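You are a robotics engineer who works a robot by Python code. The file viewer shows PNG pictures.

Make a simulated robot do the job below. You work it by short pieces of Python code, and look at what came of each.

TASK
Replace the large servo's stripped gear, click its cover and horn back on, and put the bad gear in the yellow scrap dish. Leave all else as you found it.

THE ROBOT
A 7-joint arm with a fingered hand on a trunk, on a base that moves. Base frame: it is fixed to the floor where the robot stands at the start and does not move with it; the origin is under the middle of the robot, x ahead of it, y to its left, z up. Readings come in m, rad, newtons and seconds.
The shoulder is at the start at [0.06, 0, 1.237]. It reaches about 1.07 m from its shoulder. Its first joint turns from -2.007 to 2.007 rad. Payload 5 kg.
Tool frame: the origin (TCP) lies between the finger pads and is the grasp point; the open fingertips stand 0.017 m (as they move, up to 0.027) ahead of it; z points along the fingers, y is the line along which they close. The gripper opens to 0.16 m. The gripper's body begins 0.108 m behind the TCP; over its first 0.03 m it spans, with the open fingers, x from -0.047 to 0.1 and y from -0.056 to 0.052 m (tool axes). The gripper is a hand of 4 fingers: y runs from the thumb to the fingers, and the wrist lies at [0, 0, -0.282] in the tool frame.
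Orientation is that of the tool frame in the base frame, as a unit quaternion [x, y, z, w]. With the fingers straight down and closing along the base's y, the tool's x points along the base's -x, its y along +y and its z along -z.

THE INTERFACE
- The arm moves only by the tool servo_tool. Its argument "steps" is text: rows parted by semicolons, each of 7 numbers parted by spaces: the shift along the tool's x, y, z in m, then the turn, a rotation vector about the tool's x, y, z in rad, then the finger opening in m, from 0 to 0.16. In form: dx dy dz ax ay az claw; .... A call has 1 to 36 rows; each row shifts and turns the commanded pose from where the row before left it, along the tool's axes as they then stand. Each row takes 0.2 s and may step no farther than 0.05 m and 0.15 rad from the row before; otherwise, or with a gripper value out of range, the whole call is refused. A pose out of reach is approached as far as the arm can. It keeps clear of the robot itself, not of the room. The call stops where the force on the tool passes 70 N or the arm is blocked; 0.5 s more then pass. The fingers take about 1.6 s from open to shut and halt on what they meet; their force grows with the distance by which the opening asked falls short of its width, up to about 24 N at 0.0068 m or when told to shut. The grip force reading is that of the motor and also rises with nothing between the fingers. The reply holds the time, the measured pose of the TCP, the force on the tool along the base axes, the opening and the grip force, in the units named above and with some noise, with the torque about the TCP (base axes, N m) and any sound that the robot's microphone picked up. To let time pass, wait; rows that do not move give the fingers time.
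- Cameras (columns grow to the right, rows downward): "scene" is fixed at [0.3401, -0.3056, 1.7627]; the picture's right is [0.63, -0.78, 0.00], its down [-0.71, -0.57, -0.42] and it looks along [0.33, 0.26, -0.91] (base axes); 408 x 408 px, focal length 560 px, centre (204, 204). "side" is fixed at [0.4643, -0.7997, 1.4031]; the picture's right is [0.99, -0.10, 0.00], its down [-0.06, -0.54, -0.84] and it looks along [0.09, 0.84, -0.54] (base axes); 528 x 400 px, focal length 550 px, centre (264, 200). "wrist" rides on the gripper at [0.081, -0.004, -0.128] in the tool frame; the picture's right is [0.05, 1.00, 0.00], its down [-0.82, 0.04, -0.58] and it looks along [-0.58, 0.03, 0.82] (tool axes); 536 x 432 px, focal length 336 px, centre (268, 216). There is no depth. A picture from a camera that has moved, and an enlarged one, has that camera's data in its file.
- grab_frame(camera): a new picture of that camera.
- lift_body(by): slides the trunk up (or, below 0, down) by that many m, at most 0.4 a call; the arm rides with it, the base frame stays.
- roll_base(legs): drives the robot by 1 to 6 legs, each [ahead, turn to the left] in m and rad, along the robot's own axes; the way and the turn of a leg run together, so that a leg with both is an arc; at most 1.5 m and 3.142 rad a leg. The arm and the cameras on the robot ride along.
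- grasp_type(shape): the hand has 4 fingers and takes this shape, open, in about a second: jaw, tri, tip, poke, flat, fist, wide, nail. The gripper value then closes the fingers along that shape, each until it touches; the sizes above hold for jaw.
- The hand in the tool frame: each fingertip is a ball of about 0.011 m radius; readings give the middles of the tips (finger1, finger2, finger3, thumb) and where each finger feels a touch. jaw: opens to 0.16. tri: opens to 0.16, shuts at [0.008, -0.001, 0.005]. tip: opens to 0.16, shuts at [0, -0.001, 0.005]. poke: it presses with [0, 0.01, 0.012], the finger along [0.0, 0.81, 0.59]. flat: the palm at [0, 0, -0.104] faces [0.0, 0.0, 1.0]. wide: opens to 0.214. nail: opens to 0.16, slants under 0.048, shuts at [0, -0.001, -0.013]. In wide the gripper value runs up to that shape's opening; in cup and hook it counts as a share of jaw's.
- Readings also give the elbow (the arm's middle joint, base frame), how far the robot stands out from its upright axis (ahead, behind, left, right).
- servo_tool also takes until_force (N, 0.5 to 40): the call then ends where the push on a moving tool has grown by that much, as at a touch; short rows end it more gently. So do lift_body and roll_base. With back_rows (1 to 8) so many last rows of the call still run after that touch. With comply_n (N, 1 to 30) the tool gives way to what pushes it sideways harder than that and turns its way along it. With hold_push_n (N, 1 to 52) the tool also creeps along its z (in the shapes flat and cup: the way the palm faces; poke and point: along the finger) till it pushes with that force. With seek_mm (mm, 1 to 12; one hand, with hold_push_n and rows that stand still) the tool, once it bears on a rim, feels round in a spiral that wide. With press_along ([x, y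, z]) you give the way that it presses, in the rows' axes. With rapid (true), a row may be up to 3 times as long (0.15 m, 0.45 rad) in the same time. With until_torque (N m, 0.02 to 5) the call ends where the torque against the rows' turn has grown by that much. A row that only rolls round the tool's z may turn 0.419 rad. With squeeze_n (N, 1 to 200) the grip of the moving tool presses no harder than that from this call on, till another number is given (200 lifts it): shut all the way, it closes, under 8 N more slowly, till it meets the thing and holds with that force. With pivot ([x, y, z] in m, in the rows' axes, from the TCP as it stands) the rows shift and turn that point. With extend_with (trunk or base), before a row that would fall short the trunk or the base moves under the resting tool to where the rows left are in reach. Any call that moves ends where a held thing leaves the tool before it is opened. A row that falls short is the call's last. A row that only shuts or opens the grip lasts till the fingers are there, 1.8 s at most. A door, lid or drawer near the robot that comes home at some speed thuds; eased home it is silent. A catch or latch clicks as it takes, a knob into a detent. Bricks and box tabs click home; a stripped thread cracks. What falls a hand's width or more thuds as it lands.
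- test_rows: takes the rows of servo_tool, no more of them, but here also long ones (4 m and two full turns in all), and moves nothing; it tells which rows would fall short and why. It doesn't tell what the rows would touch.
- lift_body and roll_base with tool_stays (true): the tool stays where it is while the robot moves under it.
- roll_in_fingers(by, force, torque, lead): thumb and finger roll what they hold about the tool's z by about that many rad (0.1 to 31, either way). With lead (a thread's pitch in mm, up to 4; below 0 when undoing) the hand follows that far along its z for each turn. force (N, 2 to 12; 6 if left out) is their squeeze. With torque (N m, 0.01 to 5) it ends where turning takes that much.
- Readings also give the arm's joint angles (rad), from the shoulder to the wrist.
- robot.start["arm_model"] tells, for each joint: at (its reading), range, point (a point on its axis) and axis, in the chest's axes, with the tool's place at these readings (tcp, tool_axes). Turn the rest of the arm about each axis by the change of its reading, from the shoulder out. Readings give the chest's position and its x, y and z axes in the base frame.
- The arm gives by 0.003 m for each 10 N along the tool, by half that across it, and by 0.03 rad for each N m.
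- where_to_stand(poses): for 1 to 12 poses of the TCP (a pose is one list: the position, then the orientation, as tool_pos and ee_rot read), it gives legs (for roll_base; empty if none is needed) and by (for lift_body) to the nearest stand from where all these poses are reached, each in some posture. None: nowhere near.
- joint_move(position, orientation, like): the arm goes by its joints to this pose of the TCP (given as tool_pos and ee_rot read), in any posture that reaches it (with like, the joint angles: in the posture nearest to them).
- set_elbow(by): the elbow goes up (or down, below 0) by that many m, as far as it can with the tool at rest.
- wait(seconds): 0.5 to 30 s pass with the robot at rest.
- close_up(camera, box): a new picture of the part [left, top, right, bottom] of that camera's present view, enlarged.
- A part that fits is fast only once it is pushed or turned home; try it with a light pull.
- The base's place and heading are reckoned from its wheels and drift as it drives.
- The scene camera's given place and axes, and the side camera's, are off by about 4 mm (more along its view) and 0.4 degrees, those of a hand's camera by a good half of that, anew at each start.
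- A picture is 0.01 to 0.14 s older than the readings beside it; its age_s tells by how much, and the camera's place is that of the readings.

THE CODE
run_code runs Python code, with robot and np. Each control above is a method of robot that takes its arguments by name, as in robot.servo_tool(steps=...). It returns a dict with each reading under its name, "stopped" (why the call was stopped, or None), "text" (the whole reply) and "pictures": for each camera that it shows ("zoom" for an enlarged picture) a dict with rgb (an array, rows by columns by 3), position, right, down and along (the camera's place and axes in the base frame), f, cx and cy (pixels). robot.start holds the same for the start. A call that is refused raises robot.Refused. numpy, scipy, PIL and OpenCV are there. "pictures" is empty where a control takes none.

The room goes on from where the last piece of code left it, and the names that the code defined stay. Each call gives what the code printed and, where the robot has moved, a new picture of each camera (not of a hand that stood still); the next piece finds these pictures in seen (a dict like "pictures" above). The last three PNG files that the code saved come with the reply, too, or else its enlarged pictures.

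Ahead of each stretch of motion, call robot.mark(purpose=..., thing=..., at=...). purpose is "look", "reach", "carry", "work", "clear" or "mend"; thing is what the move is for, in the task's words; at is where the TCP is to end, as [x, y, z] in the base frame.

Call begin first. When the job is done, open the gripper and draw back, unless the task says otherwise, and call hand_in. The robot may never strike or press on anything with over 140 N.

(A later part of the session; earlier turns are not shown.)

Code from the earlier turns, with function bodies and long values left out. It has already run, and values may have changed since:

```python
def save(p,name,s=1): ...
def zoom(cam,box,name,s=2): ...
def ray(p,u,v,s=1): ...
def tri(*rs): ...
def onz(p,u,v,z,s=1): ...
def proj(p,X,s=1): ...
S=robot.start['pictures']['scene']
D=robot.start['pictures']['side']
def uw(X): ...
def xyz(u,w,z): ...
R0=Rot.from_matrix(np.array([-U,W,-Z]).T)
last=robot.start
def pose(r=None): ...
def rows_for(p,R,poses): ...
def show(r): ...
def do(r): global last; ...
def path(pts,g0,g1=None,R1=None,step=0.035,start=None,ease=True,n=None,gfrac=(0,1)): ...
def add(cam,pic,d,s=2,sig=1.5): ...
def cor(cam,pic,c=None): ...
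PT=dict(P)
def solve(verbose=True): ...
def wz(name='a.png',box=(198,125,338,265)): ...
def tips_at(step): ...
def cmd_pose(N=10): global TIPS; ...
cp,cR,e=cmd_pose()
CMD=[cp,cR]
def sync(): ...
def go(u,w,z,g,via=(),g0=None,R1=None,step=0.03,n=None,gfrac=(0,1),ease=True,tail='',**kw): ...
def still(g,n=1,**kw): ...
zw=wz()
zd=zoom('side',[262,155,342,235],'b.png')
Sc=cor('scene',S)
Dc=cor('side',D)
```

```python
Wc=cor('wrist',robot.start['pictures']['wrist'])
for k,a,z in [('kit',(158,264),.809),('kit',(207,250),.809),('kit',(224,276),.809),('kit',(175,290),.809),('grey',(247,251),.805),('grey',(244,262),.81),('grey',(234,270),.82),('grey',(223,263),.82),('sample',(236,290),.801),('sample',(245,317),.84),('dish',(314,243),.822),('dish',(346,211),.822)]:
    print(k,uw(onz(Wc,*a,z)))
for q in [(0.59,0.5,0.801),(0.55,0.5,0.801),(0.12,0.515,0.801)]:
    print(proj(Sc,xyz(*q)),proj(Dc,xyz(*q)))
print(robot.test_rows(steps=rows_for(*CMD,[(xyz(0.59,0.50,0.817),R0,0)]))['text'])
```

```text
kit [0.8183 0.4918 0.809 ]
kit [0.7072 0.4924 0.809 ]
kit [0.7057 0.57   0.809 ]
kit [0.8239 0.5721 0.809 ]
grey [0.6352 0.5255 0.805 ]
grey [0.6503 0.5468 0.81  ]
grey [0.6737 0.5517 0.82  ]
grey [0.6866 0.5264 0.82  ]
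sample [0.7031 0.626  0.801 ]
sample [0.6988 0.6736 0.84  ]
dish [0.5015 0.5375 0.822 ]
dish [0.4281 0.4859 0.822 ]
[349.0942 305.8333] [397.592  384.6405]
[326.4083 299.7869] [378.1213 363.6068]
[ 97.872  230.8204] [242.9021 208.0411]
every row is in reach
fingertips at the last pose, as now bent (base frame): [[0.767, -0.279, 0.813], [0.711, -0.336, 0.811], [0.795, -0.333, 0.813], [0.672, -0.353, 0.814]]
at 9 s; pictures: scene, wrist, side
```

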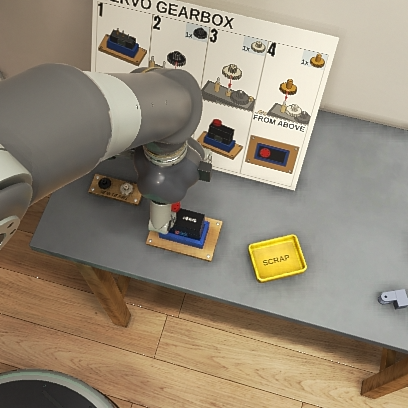

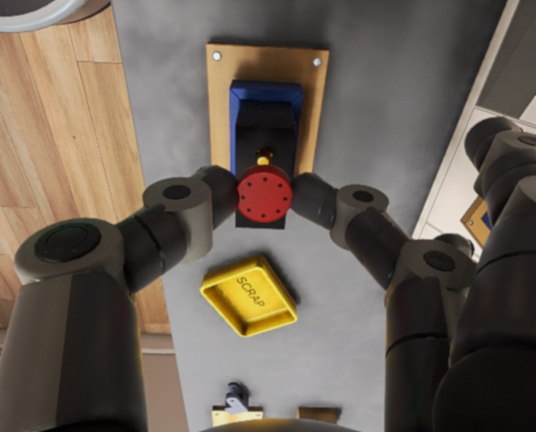

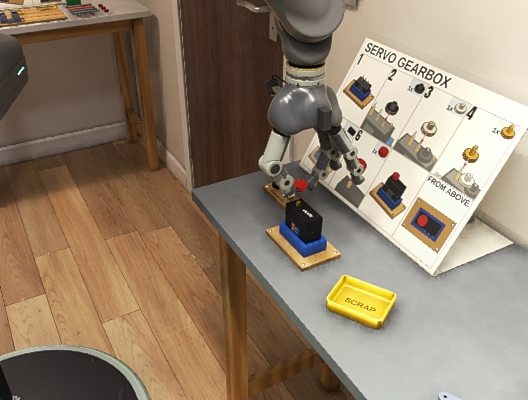

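```python
robot.mark(purpose='carry',thing='horn',at=list(xyz(0.607,0.492,0.817)))
go(0.607,0.492,0.827,0.0,via=[(0.36,0.535,0.925),(0.607,0.492,0.875)],step=0.033)
go(0.607,0.492,0.813,0.0,n=7,ease=False,until_force=2.0)
zw=wz()
c=proj(Dc,xyz(0.607,0.492,0.81));print(c)
def dz(X,name='b.png',h=35):
    c=proj(cor('side',D),X); x=int(np.clip(c[0],h,528-h)); y=int(np.clip(c[1],h,400-h))
    return zoom('side',[x-h,y-h,x+h,y+h],name)
def sz(X,name='c.png',h=34):
    c=proj(cor('scene',S),X); x=int(np.clip(c[0],h,408-h)); y=int(np.clip(c[1],h,408-h))
    return zoom('scene',[x-h,y-h,x+h,y+h],name)
zd=dz(xyz(0.607,0.492,0.81))
```

```text
t 12.0 uw [0.6061 0.4925 0.8271] rot(uwz) [-0.0033 -0.0022 -0.0024] F(uwz) [ 1.   -0.21  0.3 ] M [ 0.008 -0.058 -0.01 ] gap 0.0226 gf 15.5 stop None
    fingertips: [[0.0295, 0.0944, 0.0041], [-0.0001, 0.0204, 0.0058], [-0.0303, 0.0985, 0.0032], [0.0003, -0.0226, 0.003]]
    touch: [-, [0.0003, 0.0131, 0.0059], -, [0.0008, -0.0128, 0.0043]]
    joints allow a turn about the tool's z of: [4.712, -1.92]
t 13.7 uw [0.607  0.4923 0.8172] rot(uwz) [-0.005  -0.0033 -0.0024] F(uwz) [0. 0. 2.] M [-0.017 -0.014  0.03 ] gap 0.0227 gf 16.5 stop stopped in row 6: the force on the tool changed by as much as was asked; the commanded pose now lies on the row's line, as far along as the tool got
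    fingertips: [[0.0295, 0.0944, 0.0041], [-0.0001, 0.0204, 0.0058], [-0.0303, 0.0985, 0.0032], [0.0003, -0.0226, 0.003]]
    touch: [-, [0.001, 0.0124, 0.0061], -, [0.0011, -0.0138, 0.0054]]
    joints allow a turn about the tool's z of: [4.712, -1.92]
    stopped in row 6: the force on the tool changed by as much as was asked; the commanded pose now lies on the row's line, as far along as the tool got
cmd [0.607  0.492  0.8184] [ 0.0005 -0.0003  0.0003] 0.27
[402.5901 392.1296]
at 14 s; pictures: scene, wrist, side, a.png, b.png
```

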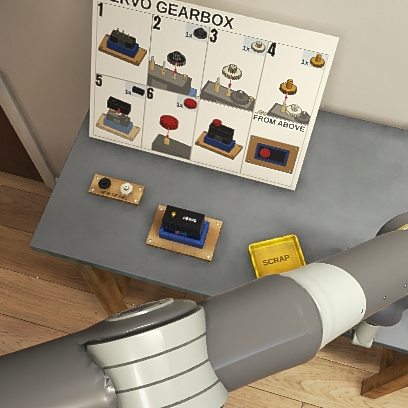

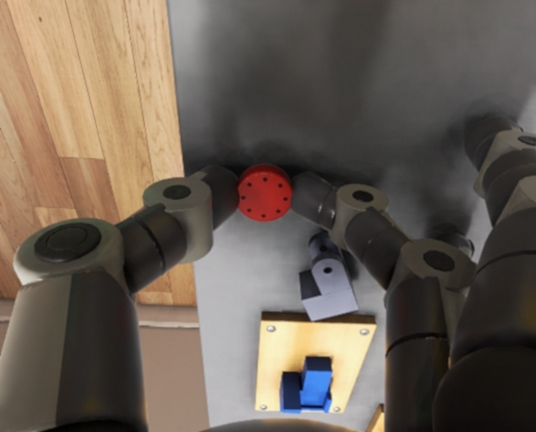

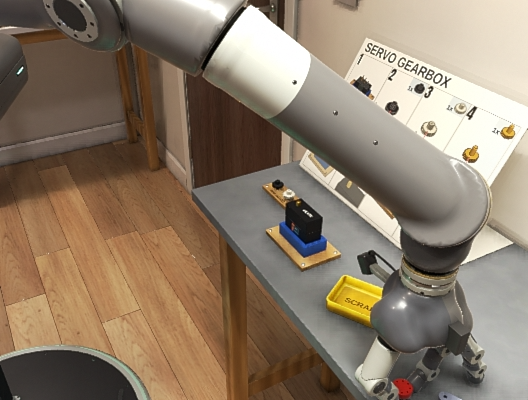

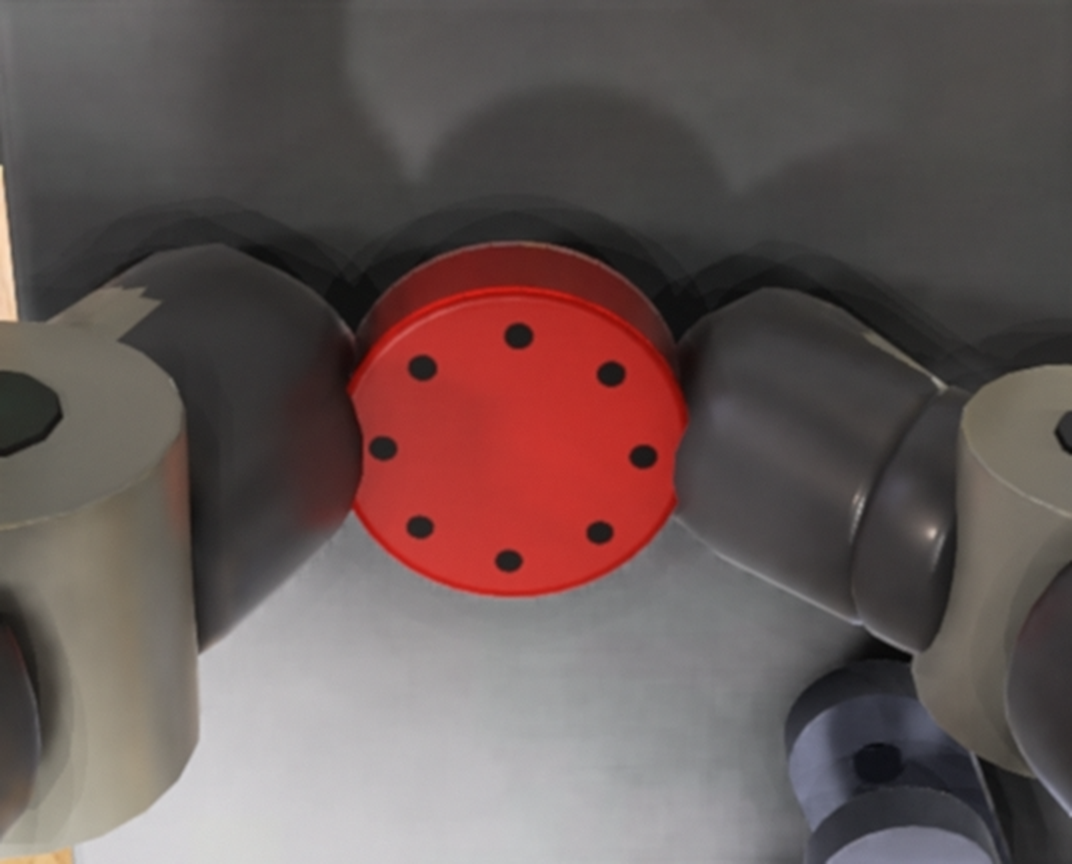

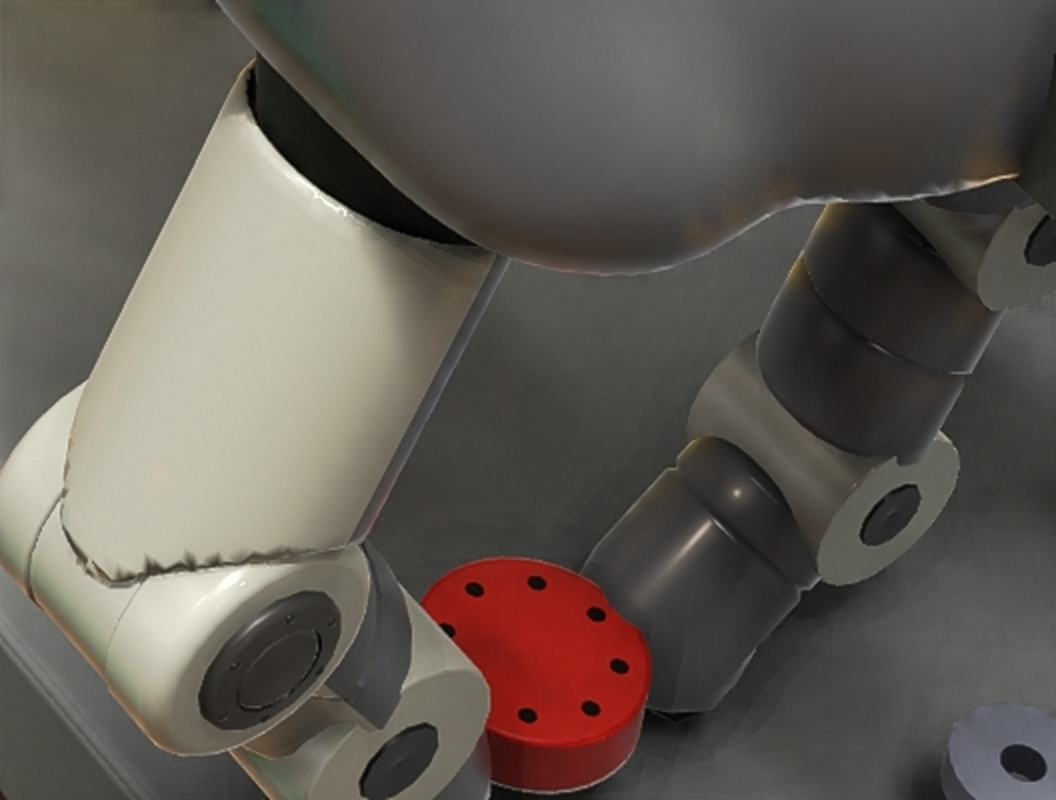

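```python
HORN_SET=dict(cmd=tuple(CMD),r=last)
robot.mark(purpose='clear',thing='horn',at=list(xyz(0.58,0.497,0.88)))
do(robot.servo_tool(steps='0 0 0 0 0 0 0.024; 0 0 0 0 0 0 0.03; 0 0 0 0 0 0 0.038'))
zw=wz()
go(0.45,0.52,0.915,0.06,g0=0.038,via=[(0.607,0.492,0.875)],gfrac=(0.3,1))
zd=dz(xyz(0.607,0.492,0.81))
zs=sz(xyz(0.607,0.492,0.81))
```

```text
t 15.4 uw [0.607  0.4923 0.817 ] rot(uwz) [-0.0022 -0.0039 -0.0024] F(uwz) [-0.17 -0.14  1.  ] M [-0.022 -0.001  0.02 ] gap 0.0373 gf 0.0 stop None
    mean force: [0.03, -0.04, 0.75]
    fingertips: [[0.0307, 0.1208, -0.0111], [-0.0001, 0.0233, 0.0043], [-0.03, 0.1216, -0.0115], [-0.0001, -0.0294, 0.0031]]
    joints allow a turn about the tool's z of: [4.712, -1.92]
t 17.2 uw [0.4499 0.5217 0.9164] rot(uwz) [-0.0028 -0.0066 -0.0008] F(uwz) [-1.35  0.15 -0.1 ] M [ 0.007 -0.035  0.02 ] gap 0.0589 gf 0.1 stop None
    fingertips: [[0.0298, 0.1253, -0.0154], [-0.0003, 0.0395, 0.0062], [-0.0301, 0.1232, -0.0134], [0.0011, -0.0423, 0.004]]
    joints allow a turn about the tool's z of: [5.061, -2.443]
at 17 s; pictures: scene, wrist, side, a.png, b.png, c.png
```

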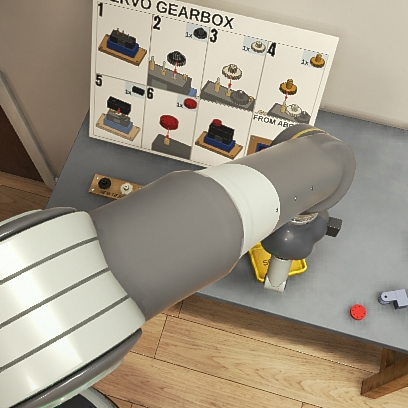

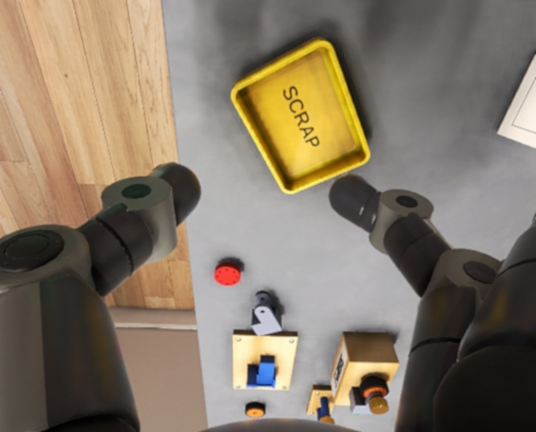

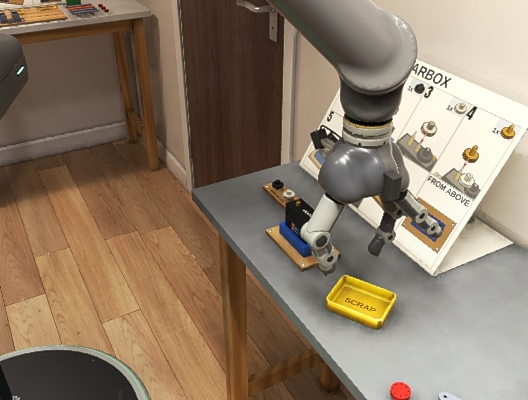

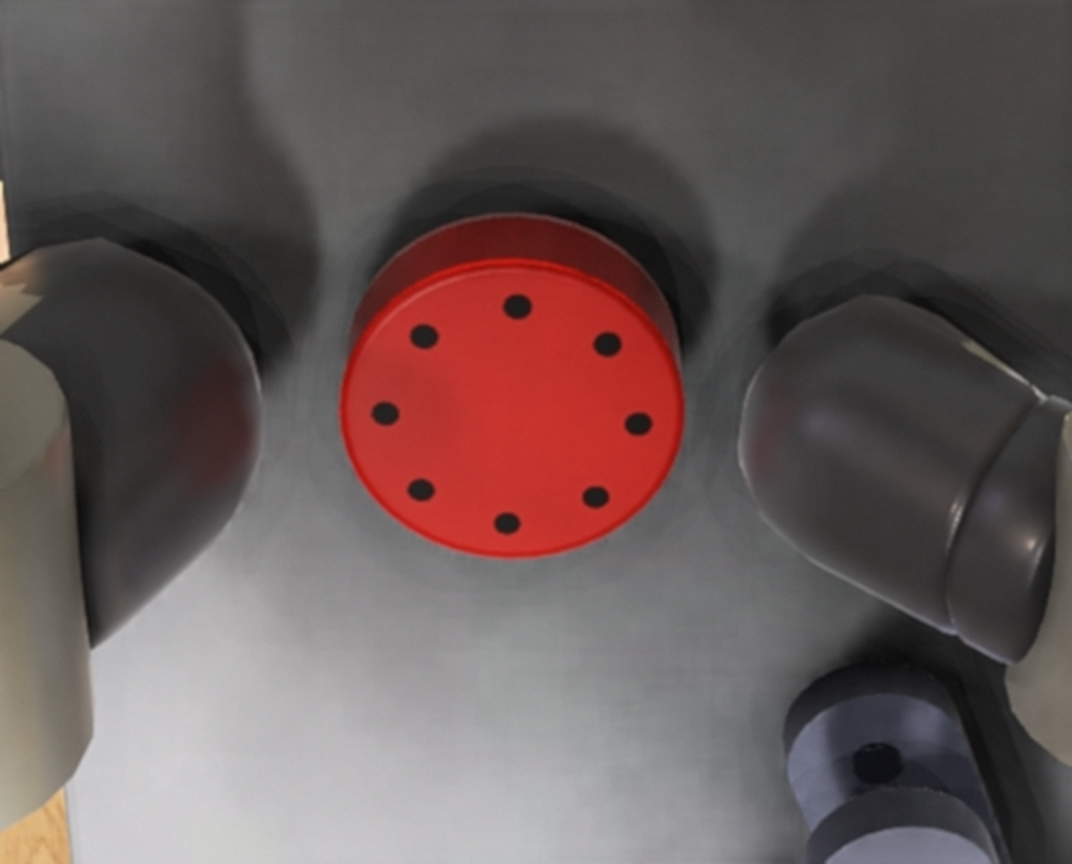

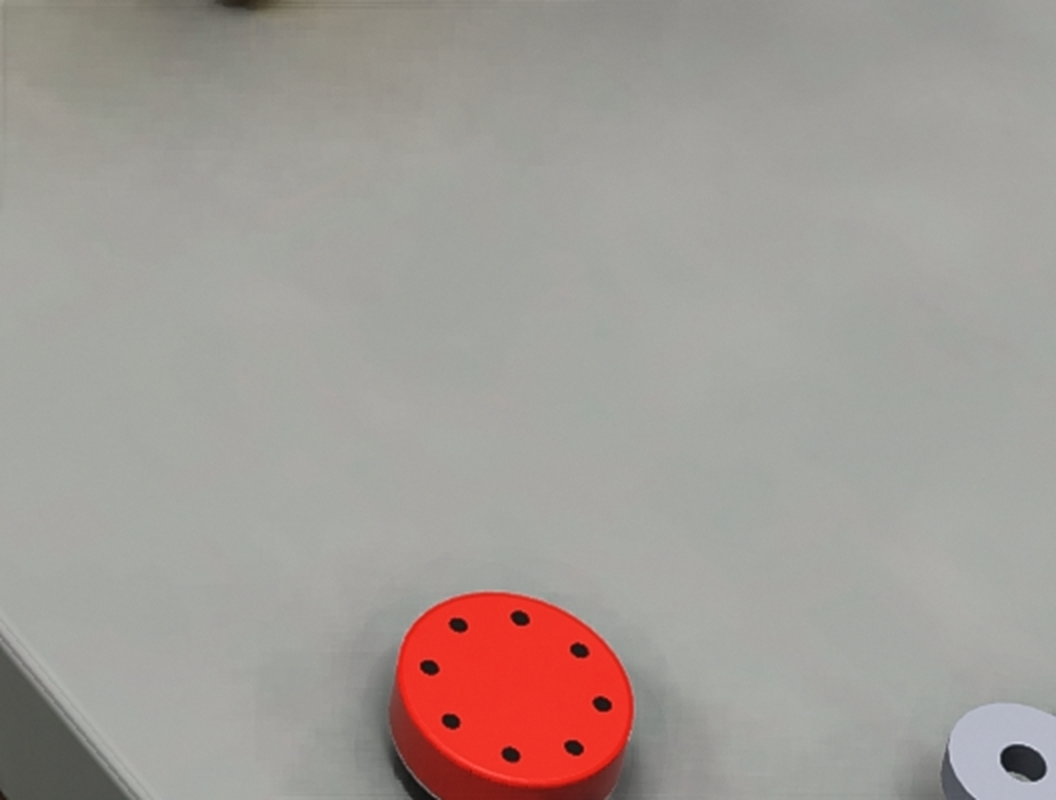

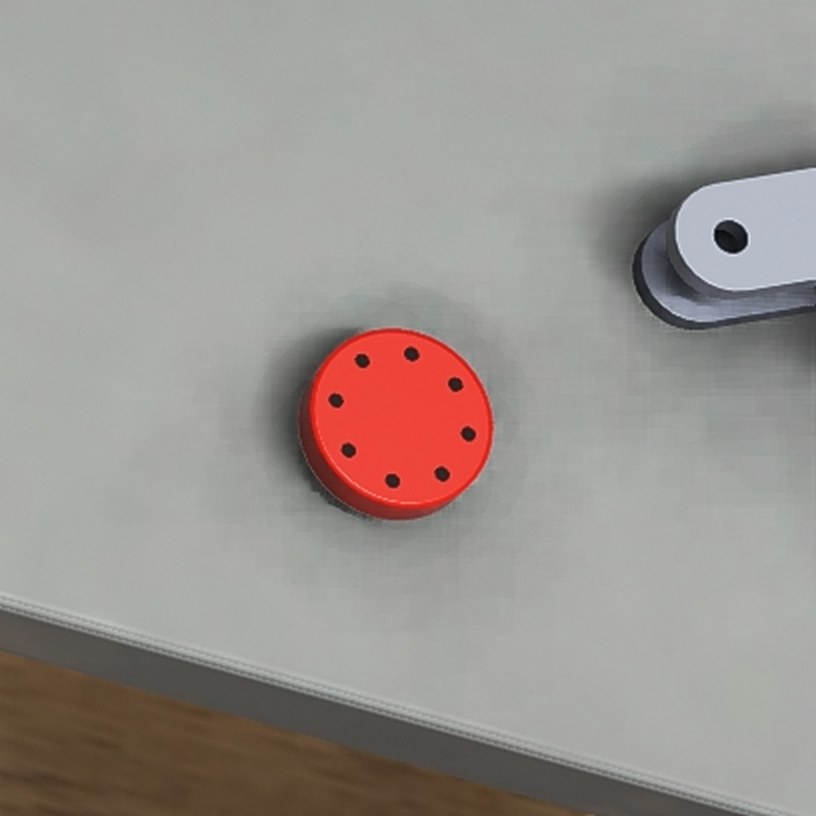

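```python
hw=[(517,306),(608,344),(638,424),(595,497),(507,523),(421,490),(385,413),(424,336)]
hd=[(458,625),(520,618),(579,650),(602,704),(573,748),(511,755),(451,721),(429,667)]
hs=[(336,400),(362,361),(411,354),(455,384),(468,434),(442,474),(392,481),(348,450)]
add('wrist',zw,{'hT%d'%i:hw[i] for i in (0,2,4,6)},sig=2);add('side',zd,{'hT%d'%i:hd[i] for i in (0,2,4,6)},sig=2);add('scene',zs,{'hT%d'%i:hs[i] for i in (0,2,4,6)},sig=2)
solve()
```

```text
blk [0.1055 0.6019 0.8311] [0.0007 0.0011 0.0013]
blueBR [0.3169 0.5753 0.8312] [0.0006 0.0007 0.0008]
blueFL [0.2353 0.5294 0.8313] [0.0006 0.0007 0.0008]
blueFR [0.3171 0.529  0.8312] [0.0005 0.0007 0.0008]
blueFRb [0.317  0.5293 0.8103] [0.0006 0.0008 0.0011]
boardBL [0.2145 0.5918 0.8089] [0.0007 0.0009 0.0009]
boardBR [0.3378 0.5916 0.8088] [0.0006 0.0007 0.0009]
boardFL [0.2148 0.5125 0.8089] [0.0006 0.0008 0.0009]
boardFR [0.3377 0.5124 0.8089] [0.0006 0.0007 0.0009]
boardFRb [0.3375 0.5125 0.8013] [0.0006 0.0008 0.0012]
covBL [0.2421 0.5682 0.876 ] [0.0005 0.0007 0.0007]
covBR [0.3097 0.5681 0.876 ] [0.0005 0.0006 0.0007]
covFL [0.2424 0.5364 0.8759] [0.0005 0.0006 0.0007]
covFLb [0.2423 0.5364 0.8512] [0.0005 0.0007 0.0008]
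covFR [0.3096 0.5363 0.876 ] [0.0005 0.0006 0.0007]
covFRb [0.3092 0.5369 0.851 ] [0.0006 0.0008 0.001 ]
hT0 [0.5956 0.491  0.8127] [0.0006 0.0008 0.0014]
hT2 [0.6049 0.5006 0.8129] [0.0006 0.0008 0.0013]
hT4 [0.6145 0.4912 0.8128] [0.0006 0.0009 0.0013]
hT6 [0.6051 0.4816 0.8127] [0.0006 0.0009 0.0013]
horn [0.2589 0.5522 0.8917] [0.0005 0.0006 0.0007]
nscrew [0.0842 0.5892 0.8103] [0.0007 0.0012 0.0013]
screwBL [0.2213 0.585  0.8102] [0.0006 0.0008 0.0009]
screwBR [0.3307 0.5847 0.8102] [0.0006 0.0007 0.0009]
screwFL [0.2213 0.5194 0.8103] [0.0006 0.0007 0.0009]
screwFR [0.3306 0.5191 0.8102] [0.0006 0.0007 0.0009]
shaft [0.2588 0.5523 0.8837] [0.0005 0.0007 0.0008]
wht [0.1489 0.6021 0.8306] [0.0007 0.001  0.0012]
{'scene': array([-0.0017, -0.0016,  0.0026,  0.001 ,  0.0003, -0.0017]), 'side': array([ 0.0015,  0.0016,  0.0035, -0.0031,  0.0017, -0.0035]), 'wrist': array([ 0.0013, -0.0006, -0.0003, -0.0006,  0.0011, -0.001 ])} cost 23.627272793146687 113
at 17 s; pictures: none, as the robot has not moved
```

```python
robot.mark(purpose='reach',thing='cover',at=list(xyz(0.276,0.5535,0.872)))
do(robot.grasp_type(shape='jaw')); sync()
go(0.276,0.5535,0.872,0.046,g0=0.16,via=[(0.276,0.5535,0.93)],gfrac=(0,0.75),n=11)
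zw=wz(box=(178,105,358,285))
zd=dz(xyz(0.276,0.552,0.865),h=45)
```

```text
t 18.1 uw [0.4503 0.5217 0.9159] rot(uwz) [-0.0033 -0.0022 -0.0008] F(uwz) [ 0.3  -0.57  0.2 ] M [-0.022 -0.001 -0.01 ] gap 0.1599 gf 0.1 stop None
    fingertips: [[0.0299, 0.0905, 0.0058], [-0.0006, 0.0898, 0.0067], [-0.03, 0.089, 0.0083], [0.0003, -0.0888, 0.0054]]
cmd [0.4498 0.5199 0.915 ] [-0.0004 -0.0001  0.0003] 0.24
t 20.8 uw [0.2762 0.555  0.8722] rot(uwz) [-0.0033 -0.0022 -0.0008] F(uwz) [ 0.45 -0.74  0.1 ] M [ 0.008  0.018 -0.03 ] gap 0.0466 gf 0.0 stop None
    fingertips: [[0.0299, 0.0325, 0.0063], [-0.0007, 0.0318, 0.0059], [-0.0303, 0.0314, 0.0059], [-0.0006, -0.0373, 0.0038]]
    joints allow a turn about the tool's z of: [4.712, -2.967]
at 21 s; pictures: scene, wrist, side, a.png, b.png
```

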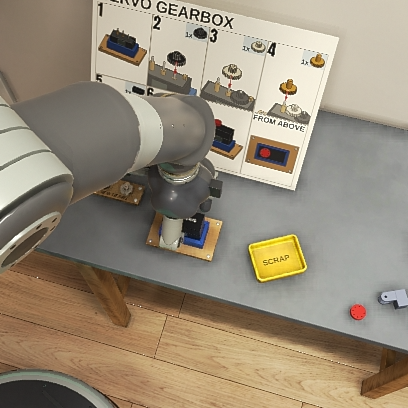

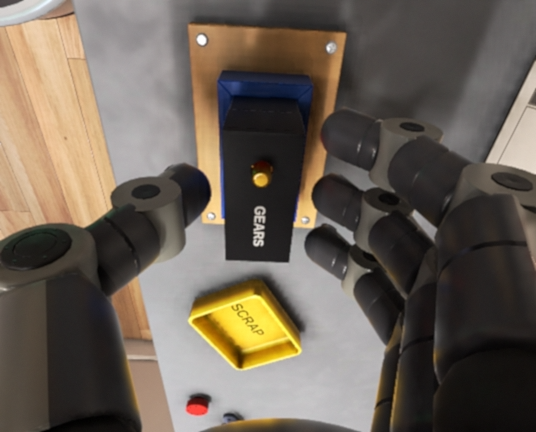

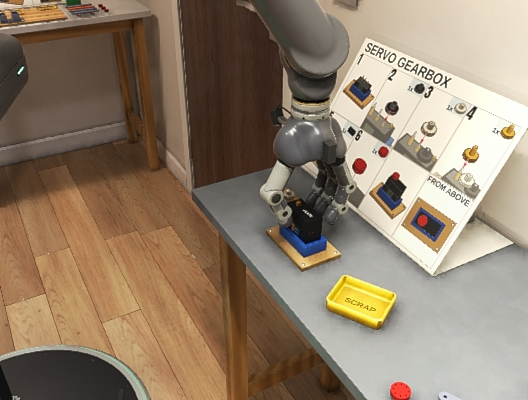

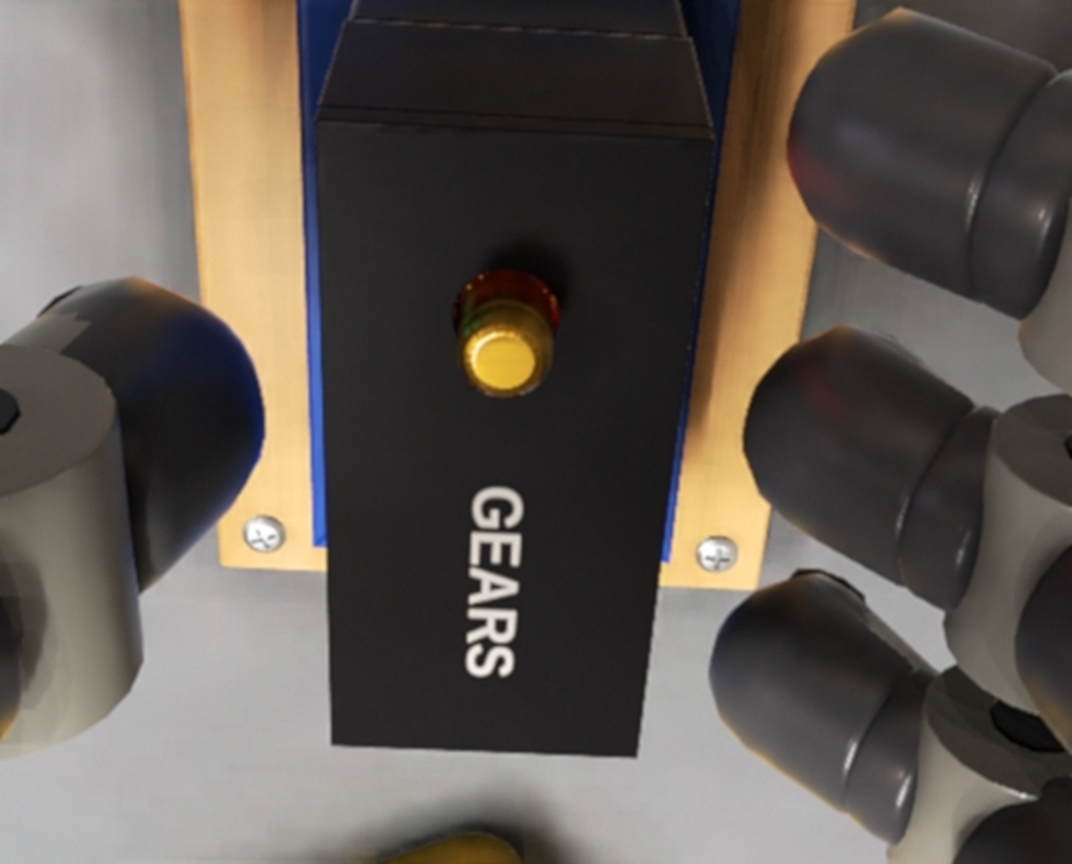

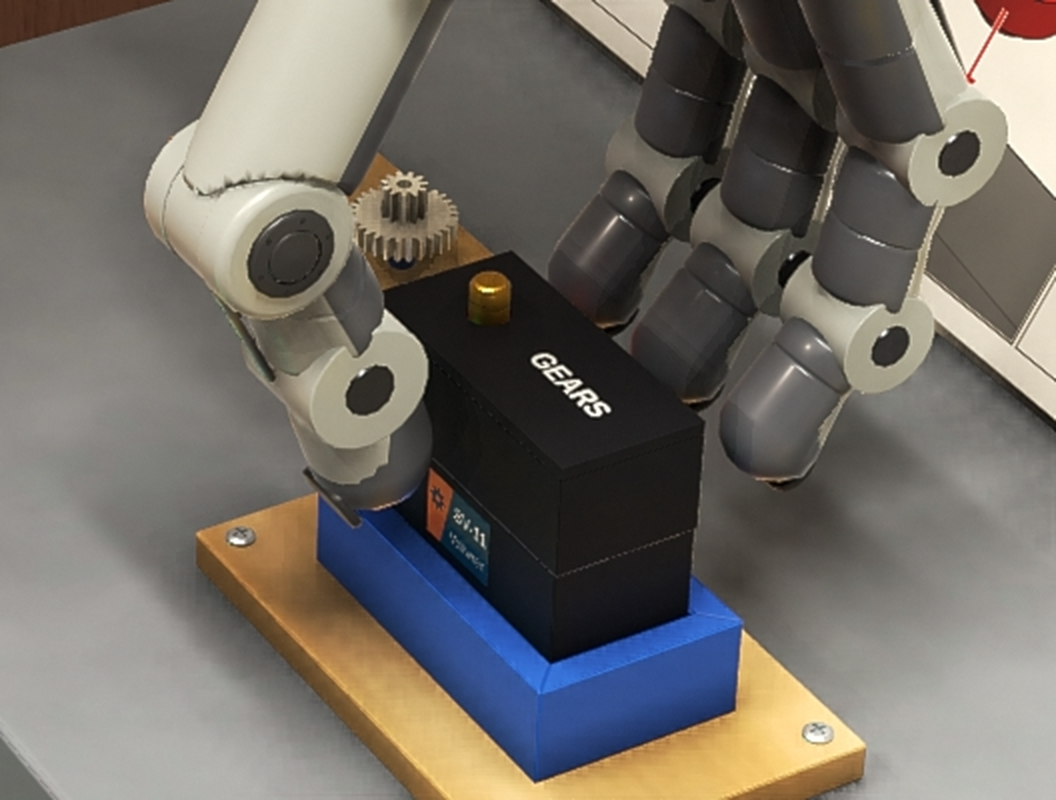

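```python
add('wrist',zw,{'covFL':(318,121),'covBL':(714,139),'covFR':(332,743),'covBR':(637,756),'shaft':(504,360),'screwFR':(264,533),'screwBR':(716,553)},sig=2)
COV_OPEN=dict(zw=zw,r=last)
do(robot.servo_tool(steps='0 0 0 0 0 0 0.038; 0 0 0 0 0 0 0; 0 0 0 0 0 0 0; 0 0 0 0 0 0 0',squeeze_n=16))
zw=wz(box=(178,105,358,285))
zd=dz(xyz(0.276,0.552,0.865),h=45)
COV0=dict(zw=zw,zd=zd,r=last,cmd=tuple(CMD))
```

```text
t 22.7 uw [0.2751 0.5561 0.8733] rot(uwz) [-0.0006 -0.0028 -0.0008] F(uwz) [0.54 1.51 1.2 ] M [0.017 0.014 0.02 ] gap 0.0283 gf 16.1 stop None
    mean force: [0.58, -0.04, 0.54]
    fingertips: [[0.0307, 0.021, 0.0062], [-0.0003, 0.0207, 0.0066], [-0.0301, 0.0209, 0.0054], [-0.0001, -0.0287, 0.0043]]
    touch: [[0.0306, 0.0131, 0.0062], [-0.0004, 0.0133, 0.0069], [-0.0294, 0.012, 0.0058], [-0.0005, -0.019, 0.0045]]
    joints allow a turn about the tool's z of: [4.712, -2.967]
at 23 s; pictures: scene, wrist, side, a.png, b.png
```

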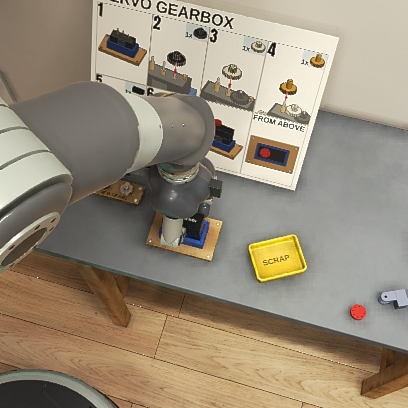

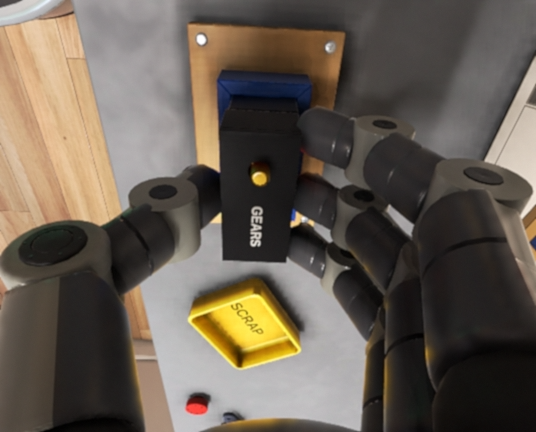

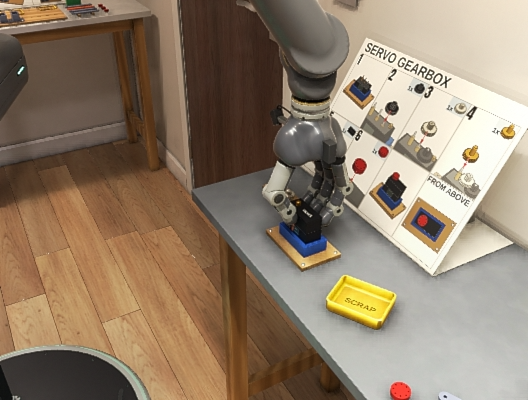

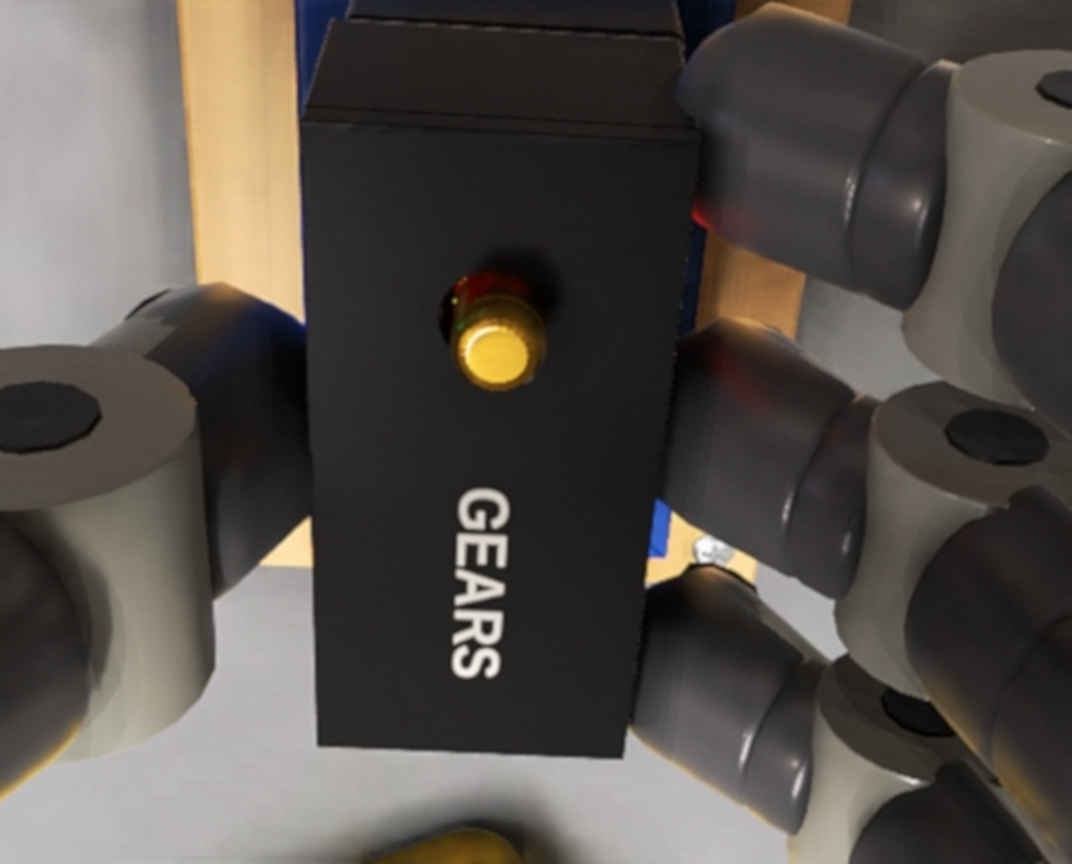

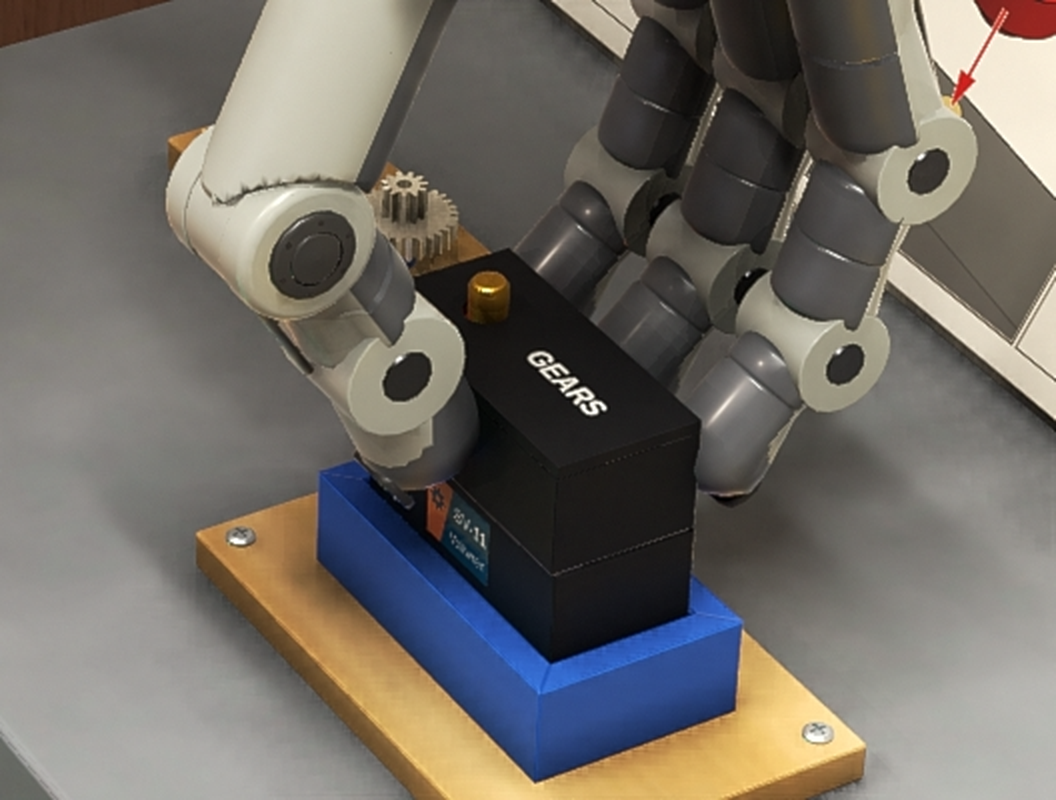

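```python
robot.mark(purpose='work',thing='cover',at=list(xyz(0.276,0.5548,0.915)))
go(0.276,0.5548,0.878,0.0,n=3,ease=False)
zw=wz(box=(178,105,358,285))
zd=dz(xyz(0.276,0.552,0.865),h=45)
```

```text
t 23.7 uw [0.2762 0.5551 0.8774] rot(uwz) [-0.0033 -0.0022 -0.0008] F(uwz) [-0.63  0.82  0.  ] M [-0.009  0.004 -0.04 ] gap 0.0284 gf 16.5 stop None
    fingertips: [[0.0307, 0.021, 0.0062], [-0.0003, 0.0207, 0.0066], [-0.0301, 0.0209, 0.0054], [-0.0001, -0.0287, 0.0043]]
    touch: [[0.0304, 0.0131, 0.0058], [-0.0005, 0.0126, 0.0062], [-0.0298, 0.0127, 0.0068], [0.0008, -0.0195, 0.0038]]
    joints allow a turn about the tool's z of: [4.887, -2.967]
at 24 s; pictures: scene, wrist, side, a.png, b.png
```

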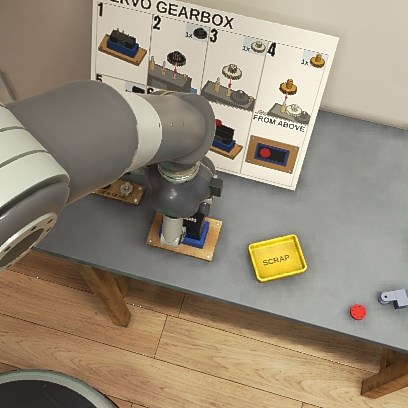

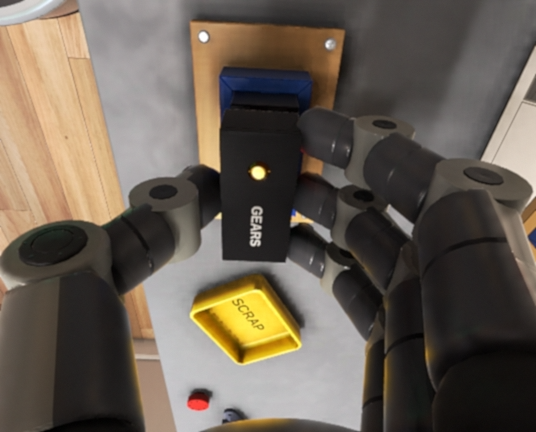

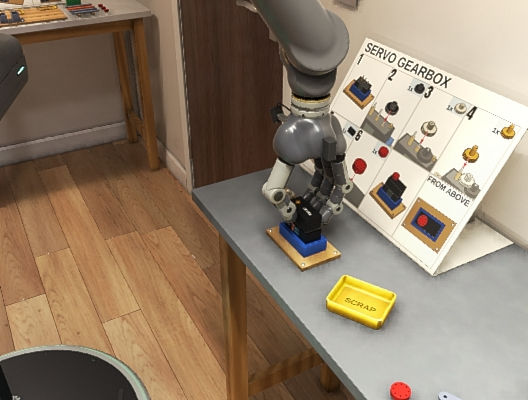

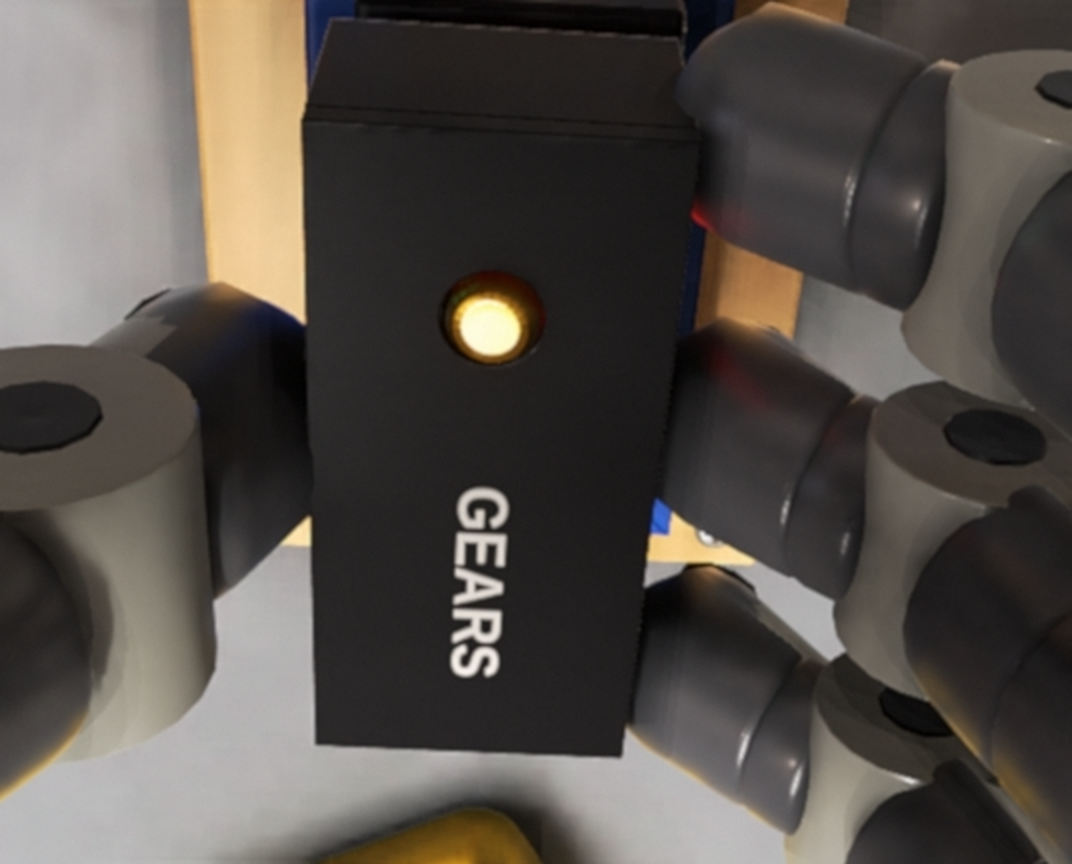

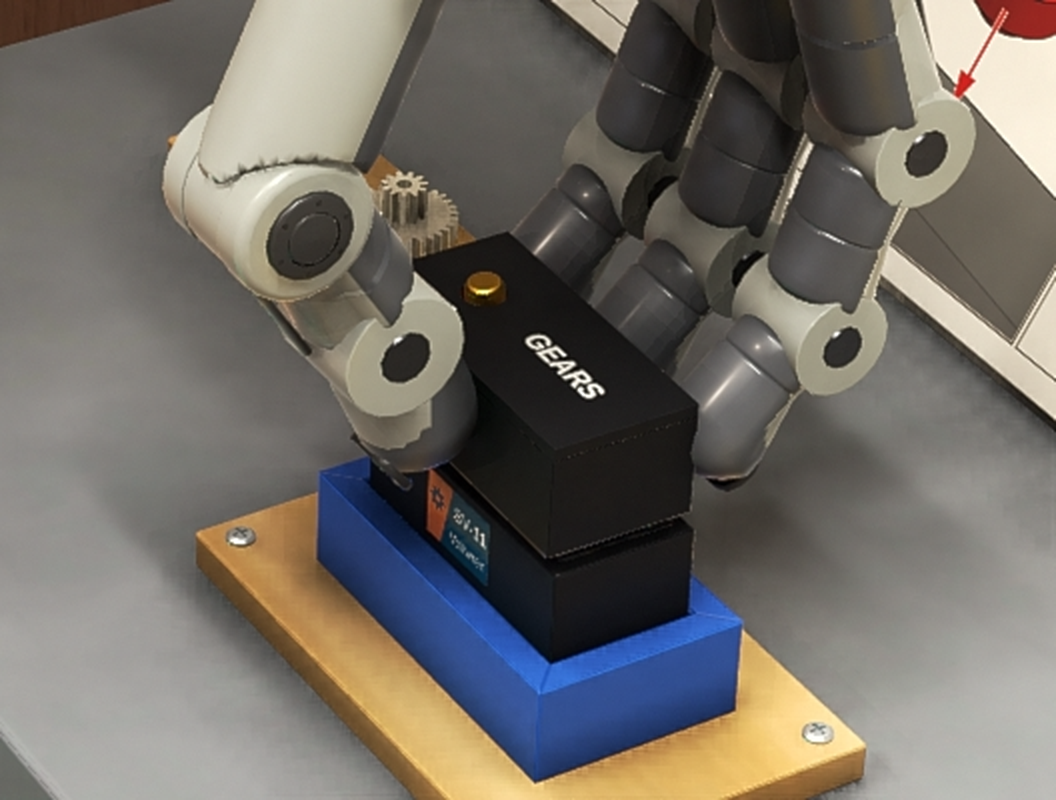

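```python
go(0.276,0.5562,0.920,0.0,via=[(0.276,0.5562,0.8805)],n=9)
zw=wz(box=(178,45,358,285))
zd=dz(xyz(0.276,0.552,0.875),h=45)
```

```text
t 25.7 uw [0.2758 0.5567 0.92  ] rot(uwz) [-0.0006 -0.0028 -0.0008] F(uwz) [ 0.01 -0.22  0.3 ] M [ 0.026  0.01  -0.02 ] gap 0.0284 gf 15.6 stop None
    fingertips: [[0.0307, 0.021, 0.0062], [-0.0003, 0.0207, 0.0066], [-0.0301, 0.0202, 0.0059], [-0.0001, -0.0287, 0.0043]]
    touch: [[0.0306, 0.0135, 0.006], [-0.0005, 0.0125, 0.0058], [-0.0293, 0.0119, 0.0057], [0.0002, -0.0195, 0.0039]]
    joints allow a turn about the tool's z of: [5.061, -2.967]
at 26 s; pictures: scene, wrist, side, a.png, b.png
```

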